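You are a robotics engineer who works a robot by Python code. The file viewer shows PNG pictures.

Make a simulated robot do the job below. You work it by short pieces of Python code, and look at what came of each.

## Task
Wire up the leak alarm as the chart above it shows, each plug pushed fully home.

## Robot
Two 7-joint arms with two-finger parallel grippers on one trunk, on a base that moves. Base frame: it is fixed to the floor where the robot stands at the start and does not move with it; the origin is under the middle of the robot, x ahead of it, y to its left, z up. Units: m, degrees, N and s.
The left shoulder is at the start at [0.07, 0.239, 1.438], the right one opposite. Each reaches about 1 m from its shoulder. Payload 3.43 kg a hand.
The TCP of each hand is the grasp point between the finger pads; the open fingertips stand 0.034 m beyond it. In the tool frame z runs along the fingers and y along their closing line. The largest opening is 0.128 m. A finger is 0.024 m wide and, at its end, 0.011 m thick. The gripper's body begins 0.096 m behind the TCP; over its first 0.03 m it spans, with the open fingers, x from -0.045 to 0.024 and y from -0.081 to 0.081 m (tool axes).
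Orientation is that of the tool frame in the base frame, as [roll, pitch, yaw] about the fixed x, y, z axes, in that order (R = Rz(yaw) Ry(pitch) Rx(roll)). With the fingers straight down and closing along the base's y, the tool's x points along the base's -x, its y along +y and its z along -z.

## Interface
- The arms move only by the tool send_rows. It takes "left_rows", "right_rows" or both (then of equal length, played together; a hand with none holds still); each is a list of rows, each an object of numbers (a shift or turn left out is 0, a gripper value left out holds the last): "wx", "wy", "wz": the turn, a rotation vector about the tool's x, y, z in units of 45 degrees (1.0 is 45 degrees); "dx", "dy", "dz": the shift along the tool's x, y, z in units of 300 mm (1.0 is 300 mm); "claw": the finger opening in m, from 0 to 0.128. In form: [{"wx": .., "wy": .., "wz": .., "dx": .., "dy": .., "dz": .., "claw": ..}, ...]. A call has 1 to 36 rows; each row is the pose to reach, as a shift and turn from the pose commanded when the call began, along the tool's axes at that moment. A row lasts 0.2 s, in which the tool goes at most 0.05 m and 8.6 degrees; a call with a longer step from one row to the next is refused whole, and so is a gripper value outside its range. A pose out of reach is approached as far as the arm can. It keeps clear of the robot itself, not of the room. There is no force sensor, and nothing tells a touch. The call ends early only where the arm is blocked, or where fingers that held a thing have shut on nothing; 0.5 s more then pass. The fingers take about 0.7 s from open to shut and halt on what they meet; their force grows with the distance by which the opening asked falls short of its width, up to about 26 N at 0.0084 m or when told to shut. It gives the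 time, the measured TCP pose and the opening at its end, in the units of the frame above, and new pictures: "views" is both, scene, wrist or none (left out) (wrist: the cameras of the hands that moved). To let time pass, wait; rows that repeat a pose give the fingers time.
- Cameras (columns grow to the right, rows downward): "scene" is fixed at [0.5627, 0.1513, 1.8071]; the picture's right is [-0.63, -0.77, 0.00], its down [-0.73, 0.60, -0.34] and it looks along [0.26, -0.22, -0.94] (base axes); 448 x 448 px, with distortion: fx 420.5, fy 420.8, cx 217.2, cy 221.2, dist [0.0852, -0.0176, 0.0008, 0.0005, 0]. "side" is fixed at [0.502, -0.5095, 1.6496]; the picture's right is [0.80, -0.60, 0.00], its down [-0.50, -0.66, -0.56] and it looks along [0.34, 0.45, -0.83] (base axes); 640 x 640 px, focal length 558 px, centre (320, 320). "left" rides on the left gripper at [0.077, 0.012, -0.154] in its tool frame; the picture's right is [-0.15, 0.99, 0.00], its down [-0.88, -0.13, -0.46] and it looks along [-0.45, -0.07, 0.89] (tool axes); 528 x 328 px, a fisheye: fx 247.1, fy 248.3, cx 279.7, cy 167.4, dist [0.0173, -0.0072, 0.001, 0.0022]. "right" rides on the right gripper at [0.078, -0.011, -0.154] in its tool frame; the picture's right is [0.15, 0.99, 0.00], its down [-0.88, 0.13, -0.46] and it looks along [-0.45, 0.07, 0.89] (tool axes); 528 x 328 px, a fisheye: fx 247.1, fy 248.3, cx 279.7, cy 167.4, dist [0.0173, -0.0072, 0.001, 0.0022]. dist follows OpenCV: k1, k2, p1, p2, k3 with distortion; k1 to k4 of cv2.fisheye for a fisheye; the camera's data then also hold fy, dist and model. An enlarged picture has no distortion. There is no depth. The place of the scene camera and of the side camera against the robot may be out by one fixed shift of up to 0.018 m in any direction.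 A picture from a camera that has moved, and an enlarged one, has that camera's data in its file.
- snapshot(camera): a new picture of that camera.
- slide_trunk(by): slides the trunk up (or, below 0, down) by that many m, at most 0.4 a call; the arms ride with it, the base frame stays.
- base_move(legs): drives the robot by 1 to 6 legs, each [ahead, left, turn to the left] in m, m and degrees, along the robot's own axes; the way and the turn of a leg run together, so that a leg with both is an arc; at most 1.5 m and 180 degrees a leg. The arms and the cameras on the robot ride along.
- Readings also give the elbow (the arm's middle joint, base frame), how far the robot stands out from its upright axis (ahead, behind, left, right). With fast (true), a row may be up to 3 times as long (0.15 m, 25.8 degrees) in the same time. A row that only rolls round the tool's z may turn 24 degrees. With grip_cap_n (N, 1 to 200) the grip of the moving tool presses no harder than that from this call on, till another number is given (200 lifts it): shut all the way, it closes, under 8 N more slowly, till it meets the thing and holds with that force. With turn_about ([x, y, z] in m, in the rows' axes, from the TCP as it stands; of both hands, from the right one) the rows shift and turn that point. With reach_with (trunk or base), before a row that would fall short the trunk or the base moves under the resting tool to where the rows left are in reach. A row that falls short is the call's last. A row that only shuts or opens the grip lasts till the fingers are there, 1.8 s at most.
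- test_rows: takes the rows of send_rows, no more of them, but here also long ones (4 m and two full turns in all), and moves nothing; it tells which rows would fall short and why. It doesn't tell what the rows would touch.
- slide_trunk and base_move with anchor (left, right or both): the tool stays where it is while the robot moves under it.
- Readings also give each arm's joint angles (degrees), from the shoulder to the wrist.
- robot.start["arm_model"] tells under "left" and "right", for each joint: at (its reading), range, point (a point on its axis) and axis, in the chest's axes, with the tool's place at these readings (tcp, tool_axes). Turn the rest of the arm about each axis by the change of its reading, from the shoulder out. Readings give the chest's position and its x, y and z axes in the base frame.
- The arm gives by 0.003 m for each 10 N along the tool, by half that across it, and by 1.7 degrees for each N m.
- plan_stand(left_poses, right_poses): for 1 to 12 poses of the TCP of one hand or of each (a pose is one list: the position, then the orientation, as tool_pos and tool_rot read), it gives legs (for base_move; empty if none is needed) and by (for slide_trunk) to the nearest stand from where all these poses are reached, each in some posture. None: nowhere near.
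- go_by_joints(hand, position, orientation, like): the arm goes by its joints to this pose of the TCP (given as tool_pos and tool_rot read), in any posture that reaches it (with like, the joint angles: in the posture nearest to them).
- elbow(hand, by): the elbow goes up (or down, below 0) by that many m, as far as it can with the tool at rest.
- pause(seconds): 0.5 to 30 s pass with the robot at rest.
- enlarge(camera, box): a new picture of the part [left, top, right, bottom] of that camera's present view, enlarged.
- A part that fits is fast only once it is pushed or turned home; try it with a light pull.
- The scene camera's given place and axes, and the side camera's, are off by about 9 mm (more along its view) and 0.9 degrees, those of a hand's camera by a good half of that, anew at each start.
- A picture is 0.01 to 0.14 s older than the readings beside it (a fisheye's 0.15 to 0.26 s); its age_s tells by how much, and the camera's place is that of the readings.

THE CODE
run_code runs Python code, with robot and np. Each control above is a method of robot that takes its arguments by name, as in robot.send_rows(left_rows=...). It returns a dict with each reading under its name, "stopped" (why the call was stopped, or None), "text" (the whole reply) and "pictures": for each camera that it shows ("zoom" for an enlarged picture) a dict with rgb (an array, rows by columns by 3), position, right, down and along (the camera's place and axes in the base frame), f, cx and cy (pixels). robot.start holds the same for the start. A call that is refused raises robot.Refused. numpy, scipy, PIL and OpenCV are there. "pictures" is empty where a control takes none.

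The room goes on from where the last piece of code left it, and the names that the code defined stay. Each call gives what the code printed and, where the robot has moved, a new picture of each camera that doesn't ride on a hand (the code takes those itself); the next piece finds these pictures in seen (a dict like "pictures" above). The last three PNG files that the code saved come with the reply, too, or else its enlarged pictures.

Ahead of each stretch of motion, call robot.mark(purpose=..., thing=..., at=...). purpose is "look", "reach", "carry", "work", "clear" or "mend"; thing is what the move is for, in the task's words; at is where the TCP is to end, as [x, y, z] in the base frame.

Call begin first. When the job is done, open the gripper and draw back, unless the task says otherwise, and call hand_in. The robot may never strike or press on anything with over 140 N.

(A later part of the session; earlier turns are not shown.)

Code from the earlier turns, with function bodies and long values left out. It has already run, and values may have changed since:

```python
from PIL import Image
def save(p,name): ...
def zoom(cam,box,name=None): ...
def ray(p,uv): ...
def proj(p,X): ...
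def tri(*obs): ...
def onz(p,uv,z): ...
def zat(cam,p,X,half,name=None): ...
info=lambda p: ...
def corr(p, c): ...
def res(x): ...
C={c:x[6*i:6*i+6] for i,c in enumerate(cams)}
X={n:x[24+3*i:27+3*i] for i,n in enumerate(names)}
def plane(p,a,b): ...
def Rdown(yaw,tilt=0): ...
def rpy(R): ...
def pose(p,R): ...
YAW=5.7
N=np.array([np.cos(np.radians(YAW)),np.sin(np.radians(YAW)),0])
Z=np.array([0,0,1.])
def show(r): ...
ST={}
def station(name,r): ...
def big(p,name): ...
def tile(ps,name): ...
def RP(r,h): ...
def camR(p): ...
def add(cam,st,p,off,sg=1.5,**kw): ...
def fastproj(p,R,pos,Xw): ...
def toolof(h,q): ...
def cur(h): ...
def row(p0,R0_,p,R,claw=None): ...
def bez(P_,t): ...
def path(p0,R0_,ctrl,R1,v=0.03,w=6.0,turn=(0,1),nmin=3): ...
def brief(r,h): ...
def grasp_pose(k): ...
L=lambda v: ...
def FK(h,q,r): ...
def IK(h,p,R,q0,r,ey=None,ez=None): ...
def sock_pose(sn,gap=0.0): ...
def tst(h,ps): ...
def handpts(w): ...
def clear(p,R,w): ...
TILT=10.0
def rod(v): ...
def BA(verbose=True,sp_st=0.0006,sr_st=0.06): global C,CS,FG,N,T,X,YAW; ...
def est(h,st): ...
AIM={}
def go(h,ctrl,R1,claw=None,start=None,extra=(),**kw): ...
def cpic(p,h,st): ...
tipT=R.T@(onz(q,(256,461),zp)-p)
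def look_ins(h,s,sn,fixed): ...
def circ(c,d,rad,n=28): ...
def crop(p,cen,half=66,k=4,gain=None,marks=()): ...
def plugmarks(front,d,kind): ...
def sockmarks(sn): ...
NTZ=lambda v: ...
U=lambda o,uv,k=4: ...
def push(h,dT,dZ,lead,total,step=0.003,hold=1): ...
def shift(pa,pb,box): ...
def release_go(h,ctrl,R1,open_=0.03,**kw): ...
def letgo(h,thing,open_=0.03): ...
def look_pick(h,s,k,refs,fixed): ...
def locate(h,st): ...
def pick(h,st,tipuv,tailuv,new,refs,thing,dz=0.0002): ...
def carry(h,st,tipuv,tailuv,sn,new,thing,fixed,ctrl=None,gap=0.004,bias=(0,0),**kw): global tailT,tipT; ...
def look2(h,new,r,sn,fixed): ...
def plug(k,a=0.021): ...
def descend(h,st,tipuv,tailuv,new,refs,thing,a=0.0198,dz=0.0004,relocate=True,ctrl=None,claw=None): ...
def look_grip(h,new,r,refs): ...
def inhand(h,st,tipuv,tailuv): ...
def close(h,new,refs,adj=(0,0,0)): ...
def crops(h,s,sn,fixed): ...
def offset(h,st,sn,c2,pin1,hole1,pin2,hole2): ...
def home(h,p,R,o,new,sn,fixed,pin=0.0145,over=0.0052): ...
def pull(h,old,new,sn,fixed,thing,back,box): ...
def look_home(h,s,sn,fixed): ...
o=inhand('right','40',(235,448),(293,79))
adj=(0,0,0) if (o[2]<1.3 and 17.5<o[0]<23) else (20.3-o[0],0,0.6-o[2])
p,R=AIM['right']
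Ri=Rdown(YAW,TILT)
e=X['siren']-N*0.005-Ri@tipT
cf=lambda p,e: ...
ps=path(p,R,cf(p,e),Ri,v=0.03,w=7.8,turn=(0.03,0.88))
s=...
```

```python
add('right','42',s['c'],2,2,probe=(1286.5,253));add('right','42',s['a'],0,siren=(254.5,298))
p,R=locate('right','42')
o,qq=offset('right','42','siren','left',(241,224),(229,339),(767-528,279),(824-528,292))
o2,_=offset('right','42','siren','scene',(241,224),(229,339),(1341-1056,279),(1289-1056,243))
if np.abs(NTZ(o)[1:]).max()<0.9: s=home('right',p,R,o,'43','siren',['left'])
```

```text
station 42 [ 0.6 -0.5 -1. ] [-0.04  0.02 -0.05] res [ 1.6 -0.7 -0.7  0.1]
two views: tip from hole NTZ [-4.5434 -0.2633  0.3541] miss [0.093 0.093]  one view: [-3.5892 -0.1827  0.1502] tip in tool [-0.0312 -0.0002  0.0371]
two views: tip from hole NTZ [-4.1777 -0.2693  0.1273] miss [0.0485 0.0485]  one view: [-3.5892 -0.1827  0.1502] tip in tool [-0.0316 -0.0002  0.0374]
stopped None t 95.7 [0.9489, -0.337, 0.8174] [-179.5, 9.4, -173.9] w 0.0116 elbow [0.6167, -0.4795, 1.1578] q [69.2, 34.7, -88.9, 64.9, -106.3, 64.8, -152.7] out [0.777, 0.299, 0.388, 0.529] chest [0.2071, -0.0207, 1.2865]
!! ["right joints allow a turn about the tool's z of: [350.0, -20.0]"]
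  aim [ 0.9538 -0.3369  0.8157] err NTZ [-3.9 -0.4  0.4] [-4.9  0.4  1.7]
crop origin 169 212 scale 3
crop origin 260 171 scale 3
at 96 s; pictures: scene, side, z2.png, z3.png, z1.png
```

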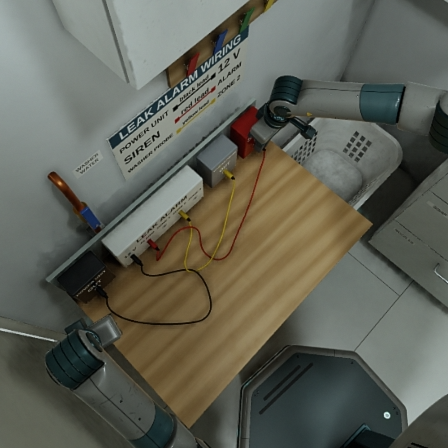

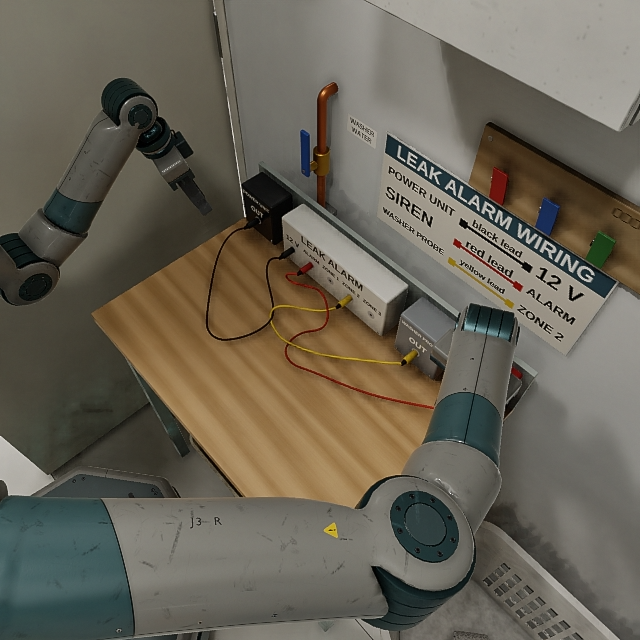

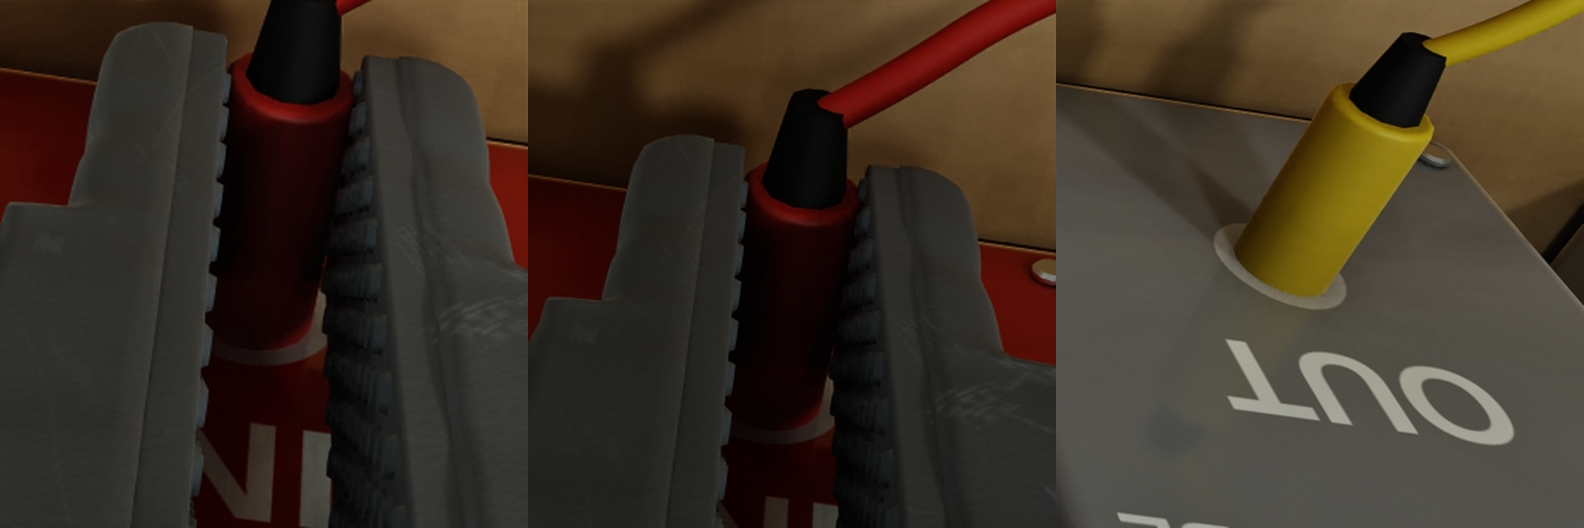

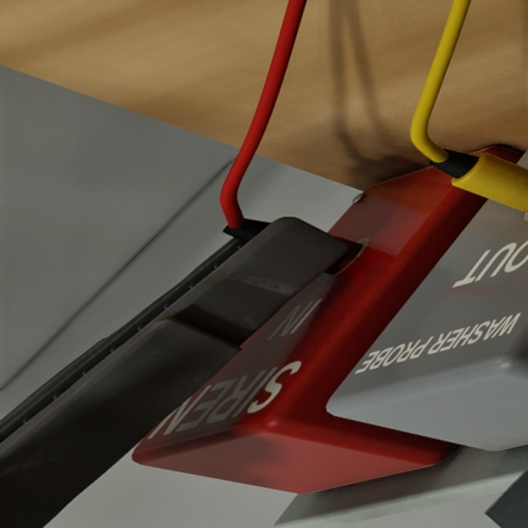

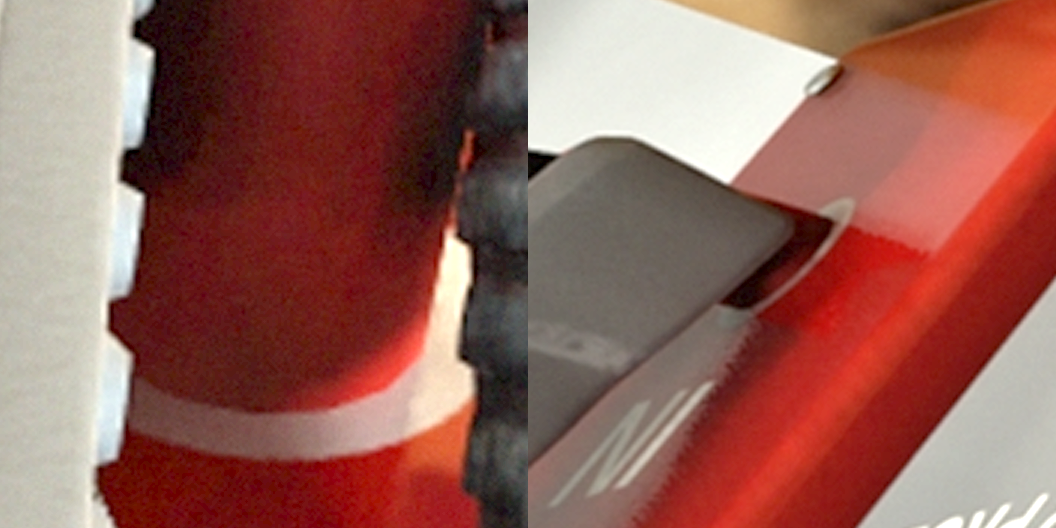

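```python
s=pull('right','43','44','siren',['left'],'light pull on the red plug in SIREN IN',0.0057,None)
tile([crop(ST[k]['b'],(250,420),66,4) for k in('43','44')],'z2.png')
```

```text
stopped None t 96.7 [0.9487, -0.3371, 0.8171] [-179.8, 9.8, -174.1] w 0.0116 elbow [0.6188, -0.4835, 1.1576] q [69.1, 35.3, -88.8, 66.1, -106.6, 64.4, -152.0] out [0.776, 0.299, 0.388, 0.534] chest [0.209, -0.0206, 1.2864]
!! ["right joints allow a turn about the tool's z of: [350.0, -20.0]"]
  aim [ 0.9481 -0.3375  0.8157] err NTZ [ 1.1 -0.6  0.9] [0.6 0.4 1.4]
crop origin 169 212 scale 3
crop origin 257 170 scale 3
crop origin 184 354 scale 4
crop origin 184 354 scale 4
at 97 s; pictures: scene, side, z3.png, z1.png, z2.png
```

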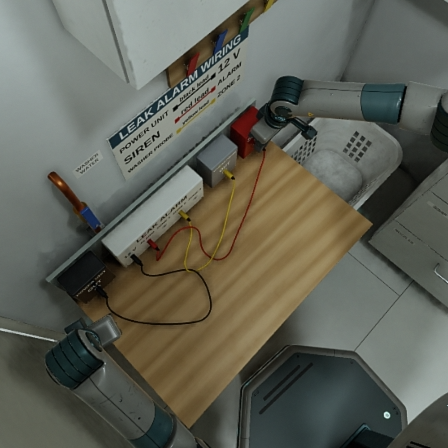

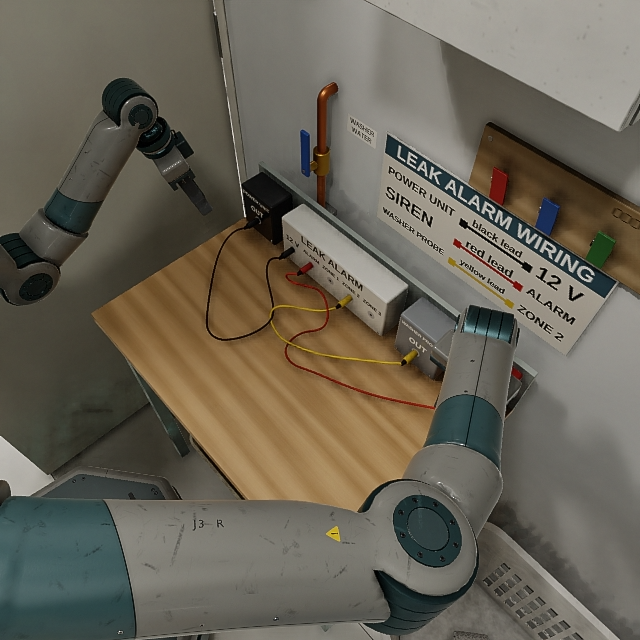

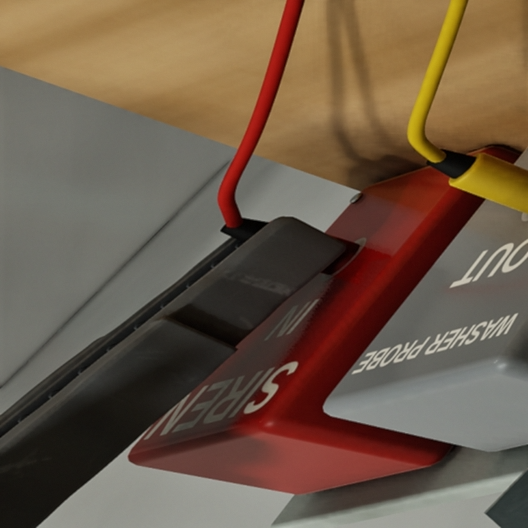

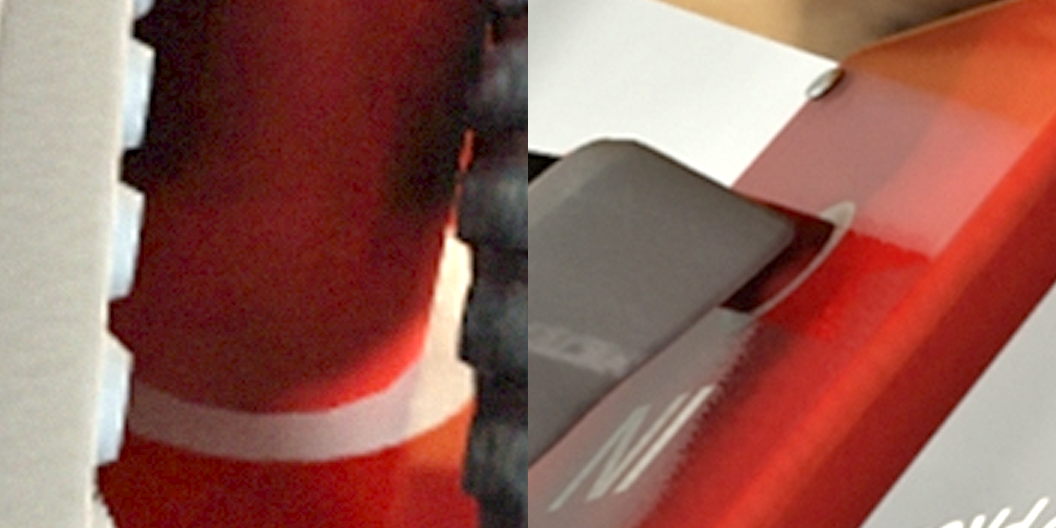

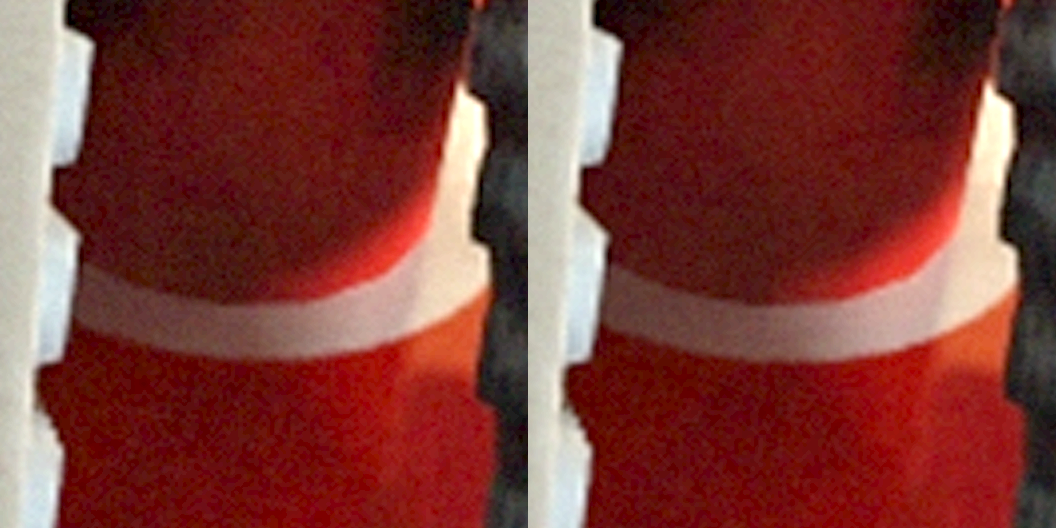

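```python
letgo('right','red plug in SIREN IN',0.035)
p0,R0_=AIM['right'];e=np.array([0.72,-0.30,0.94])
ps=path(p0,R0_,[p0+Z*0.10-N*0.022,e],Rdown(0,10),v=0.036);n=len(ps)
rr=[row(p0,R0_,p,R,0.035+0.055*max(0,(i-3)/(n-4))) for i,(p,R) in enumerate(ps)]
pl,Rl=cur('left');pls=path(pl,Rl,[np.array([0.775,0.288,0.895])],Rdown(-5,30),nmin=n)
lr=[row(pl,Rl,p,R,0.03+0.05*(i+1)/n) for i,(p,R) in enumerate(pls)]
t=robot.test_rows(left_rows=lr,right_rows=rr)['text'];print(t,IK('left',*pls[-1],np.array(s['r']['left_joint angles']),s['r']).round())
assert 'every row is in reach' in t
robot.mark(purpose='clear',thing='the wired leak alarm',at=L(e))
r=robot.send_rows(left_rows=lr,right_rows=rr);brief(r,'right');brief(r,'left')
s=station('45',r)
q=corr(s['scene'],C['scene'])
fin={k:zat('scene',q,X[k]-N*0.012,20) for k in('power','12V','ALARM','Z2','probe','siren')}
tile([fin[k] for k in('power','12V','ALARM')],'z1.png');tile([fin[k] for k in('Z2','probe','siren')],'z2.png')
ims=[crop(corr(fin[k],C['scene']),proj(corr(fin[k],C['scene']),X[k]-N*0.018),88,3,marks=plugmarks(X[k],N,'j')[:3])['rgb'] for k in fin]
Image.fromarray(np.concatenate([np.concatenate(ims[:3],1),np.concatenate(ims[3:],1)],0)).save('z3.png')
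```

```text
open 0.0346 None
every row is in reach [  13.    6.    9.  122.   11. -106.   -8.]
stopped None t 100.3 [0.7215, -0.2988, 0.9405] [179.6, 10.0, 179.7] w 0.0898 elbow [0.5279, -0.5979, 1.2125] q [73.5, 56.4, -89.0, 124.5, -114.2, 80.8, -110.1] out [0.6, 0.299, 0.383, 0.648] chest [0.2094, -0.0219, 1.2875]
!! ["left joints allow a turn about the tool's z of: [230.0, -50.0]", "right joints allow a turn about the tool's z of: [300.0, -60.0]"]
stopped None t 100.3 [0.7748, 0.2879, 0.8941] [180.0, 29.9, 174.7] w 0.0796 elbow [0.398, 0.2697, 0.8798] q [12.5, 6.3, 9.1, 123.0, 11.8, -106.3, -7.9] out [0.6, 0.299, 0.383, 0.648] chest [0.2094, -0.0219, 1.2875]
!! ["left joints allow a turn about the tool's z of: [230.0, -50.0]", "right joints allow a turn about the tool's z of: [300.0, -60.0]"]
crop origin 148 152 scale 3
crop origin 158 150 scale 3
crop origin 151 148 scale 3
crop origin 155 148 scale 3
crop origin 149 156 scale 3
crop origin 158 147 scale 3
at 100 s; pictures: scene, side, z1.png, z2.png, z3.png
```

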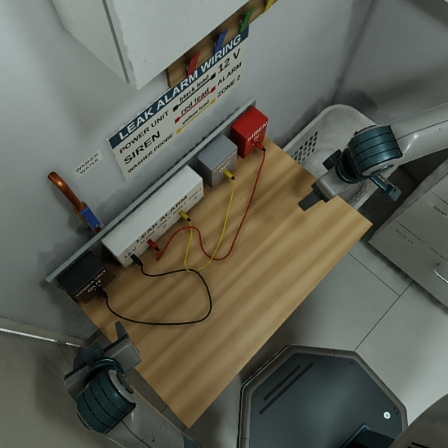

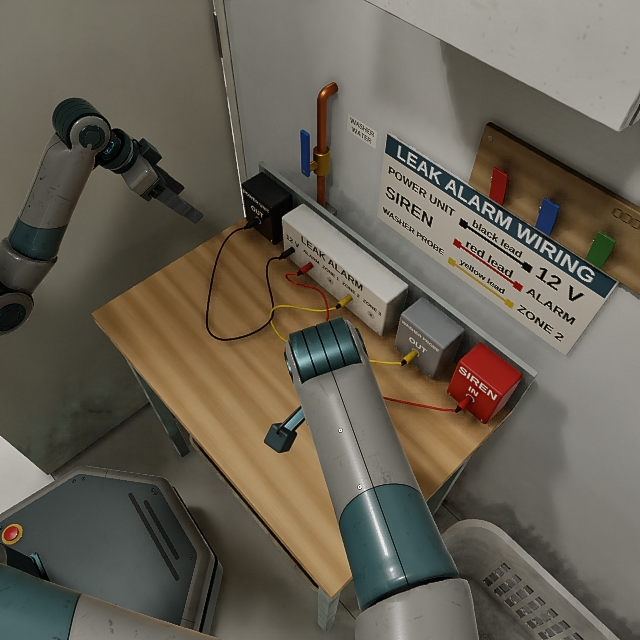

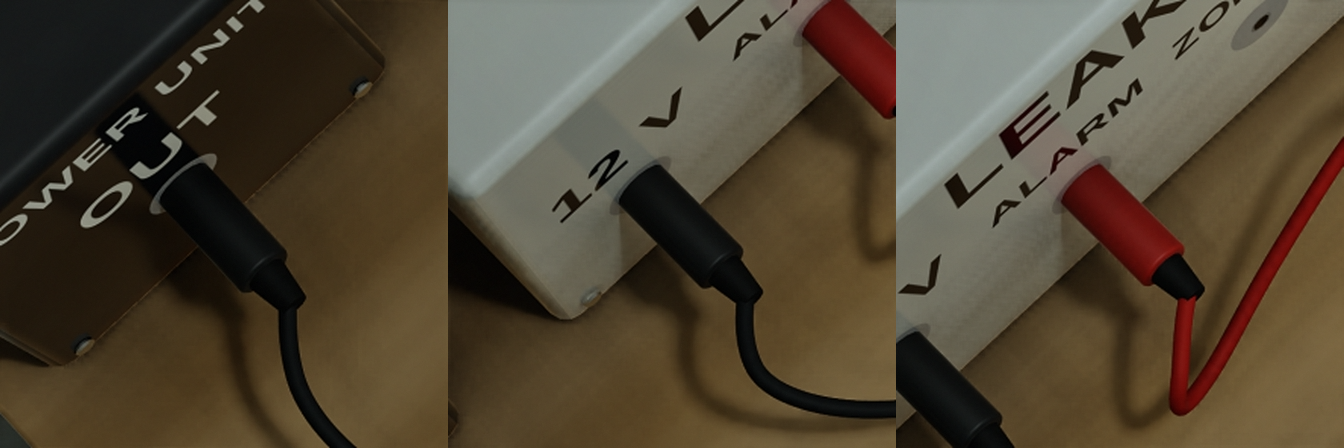

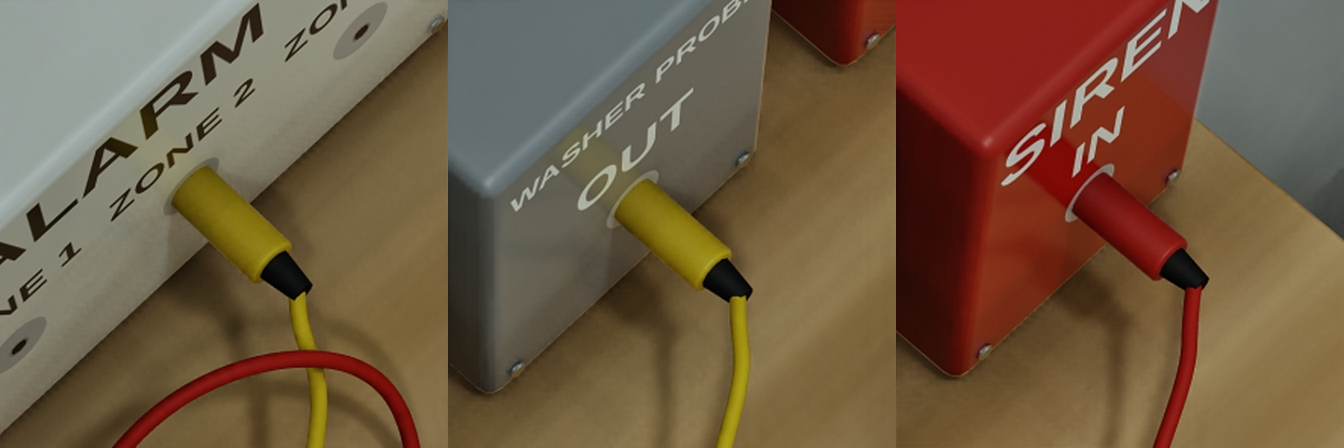

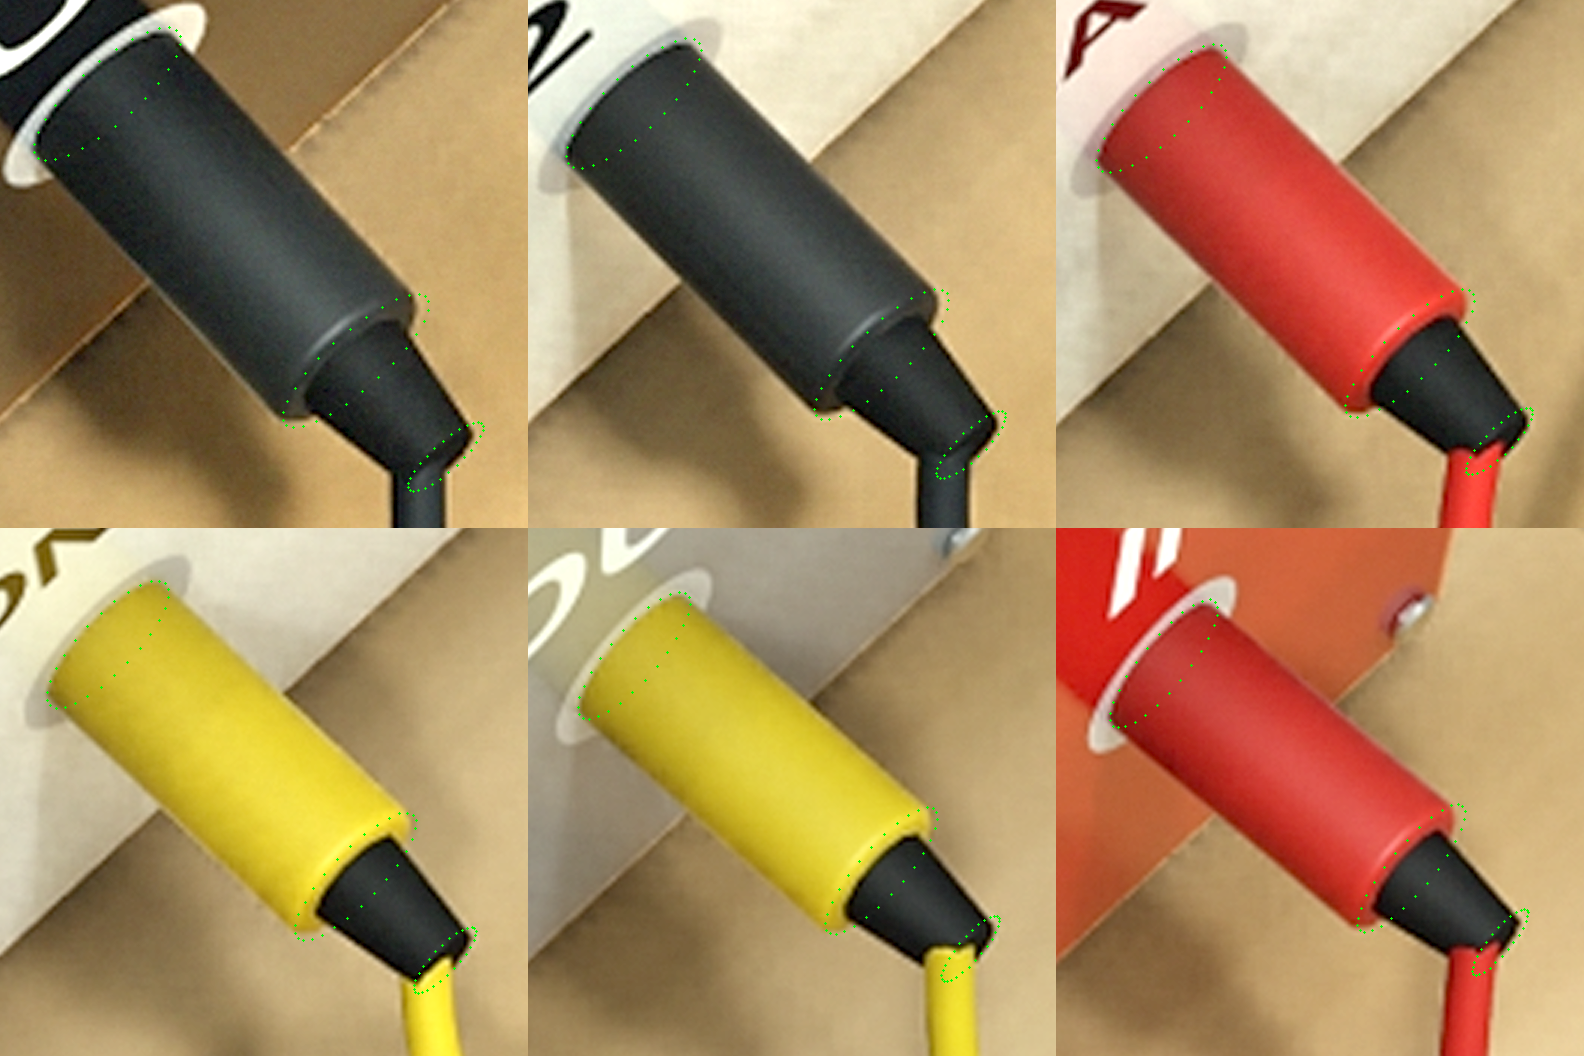

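Request:
hand_in()

```text
Handed in.
```

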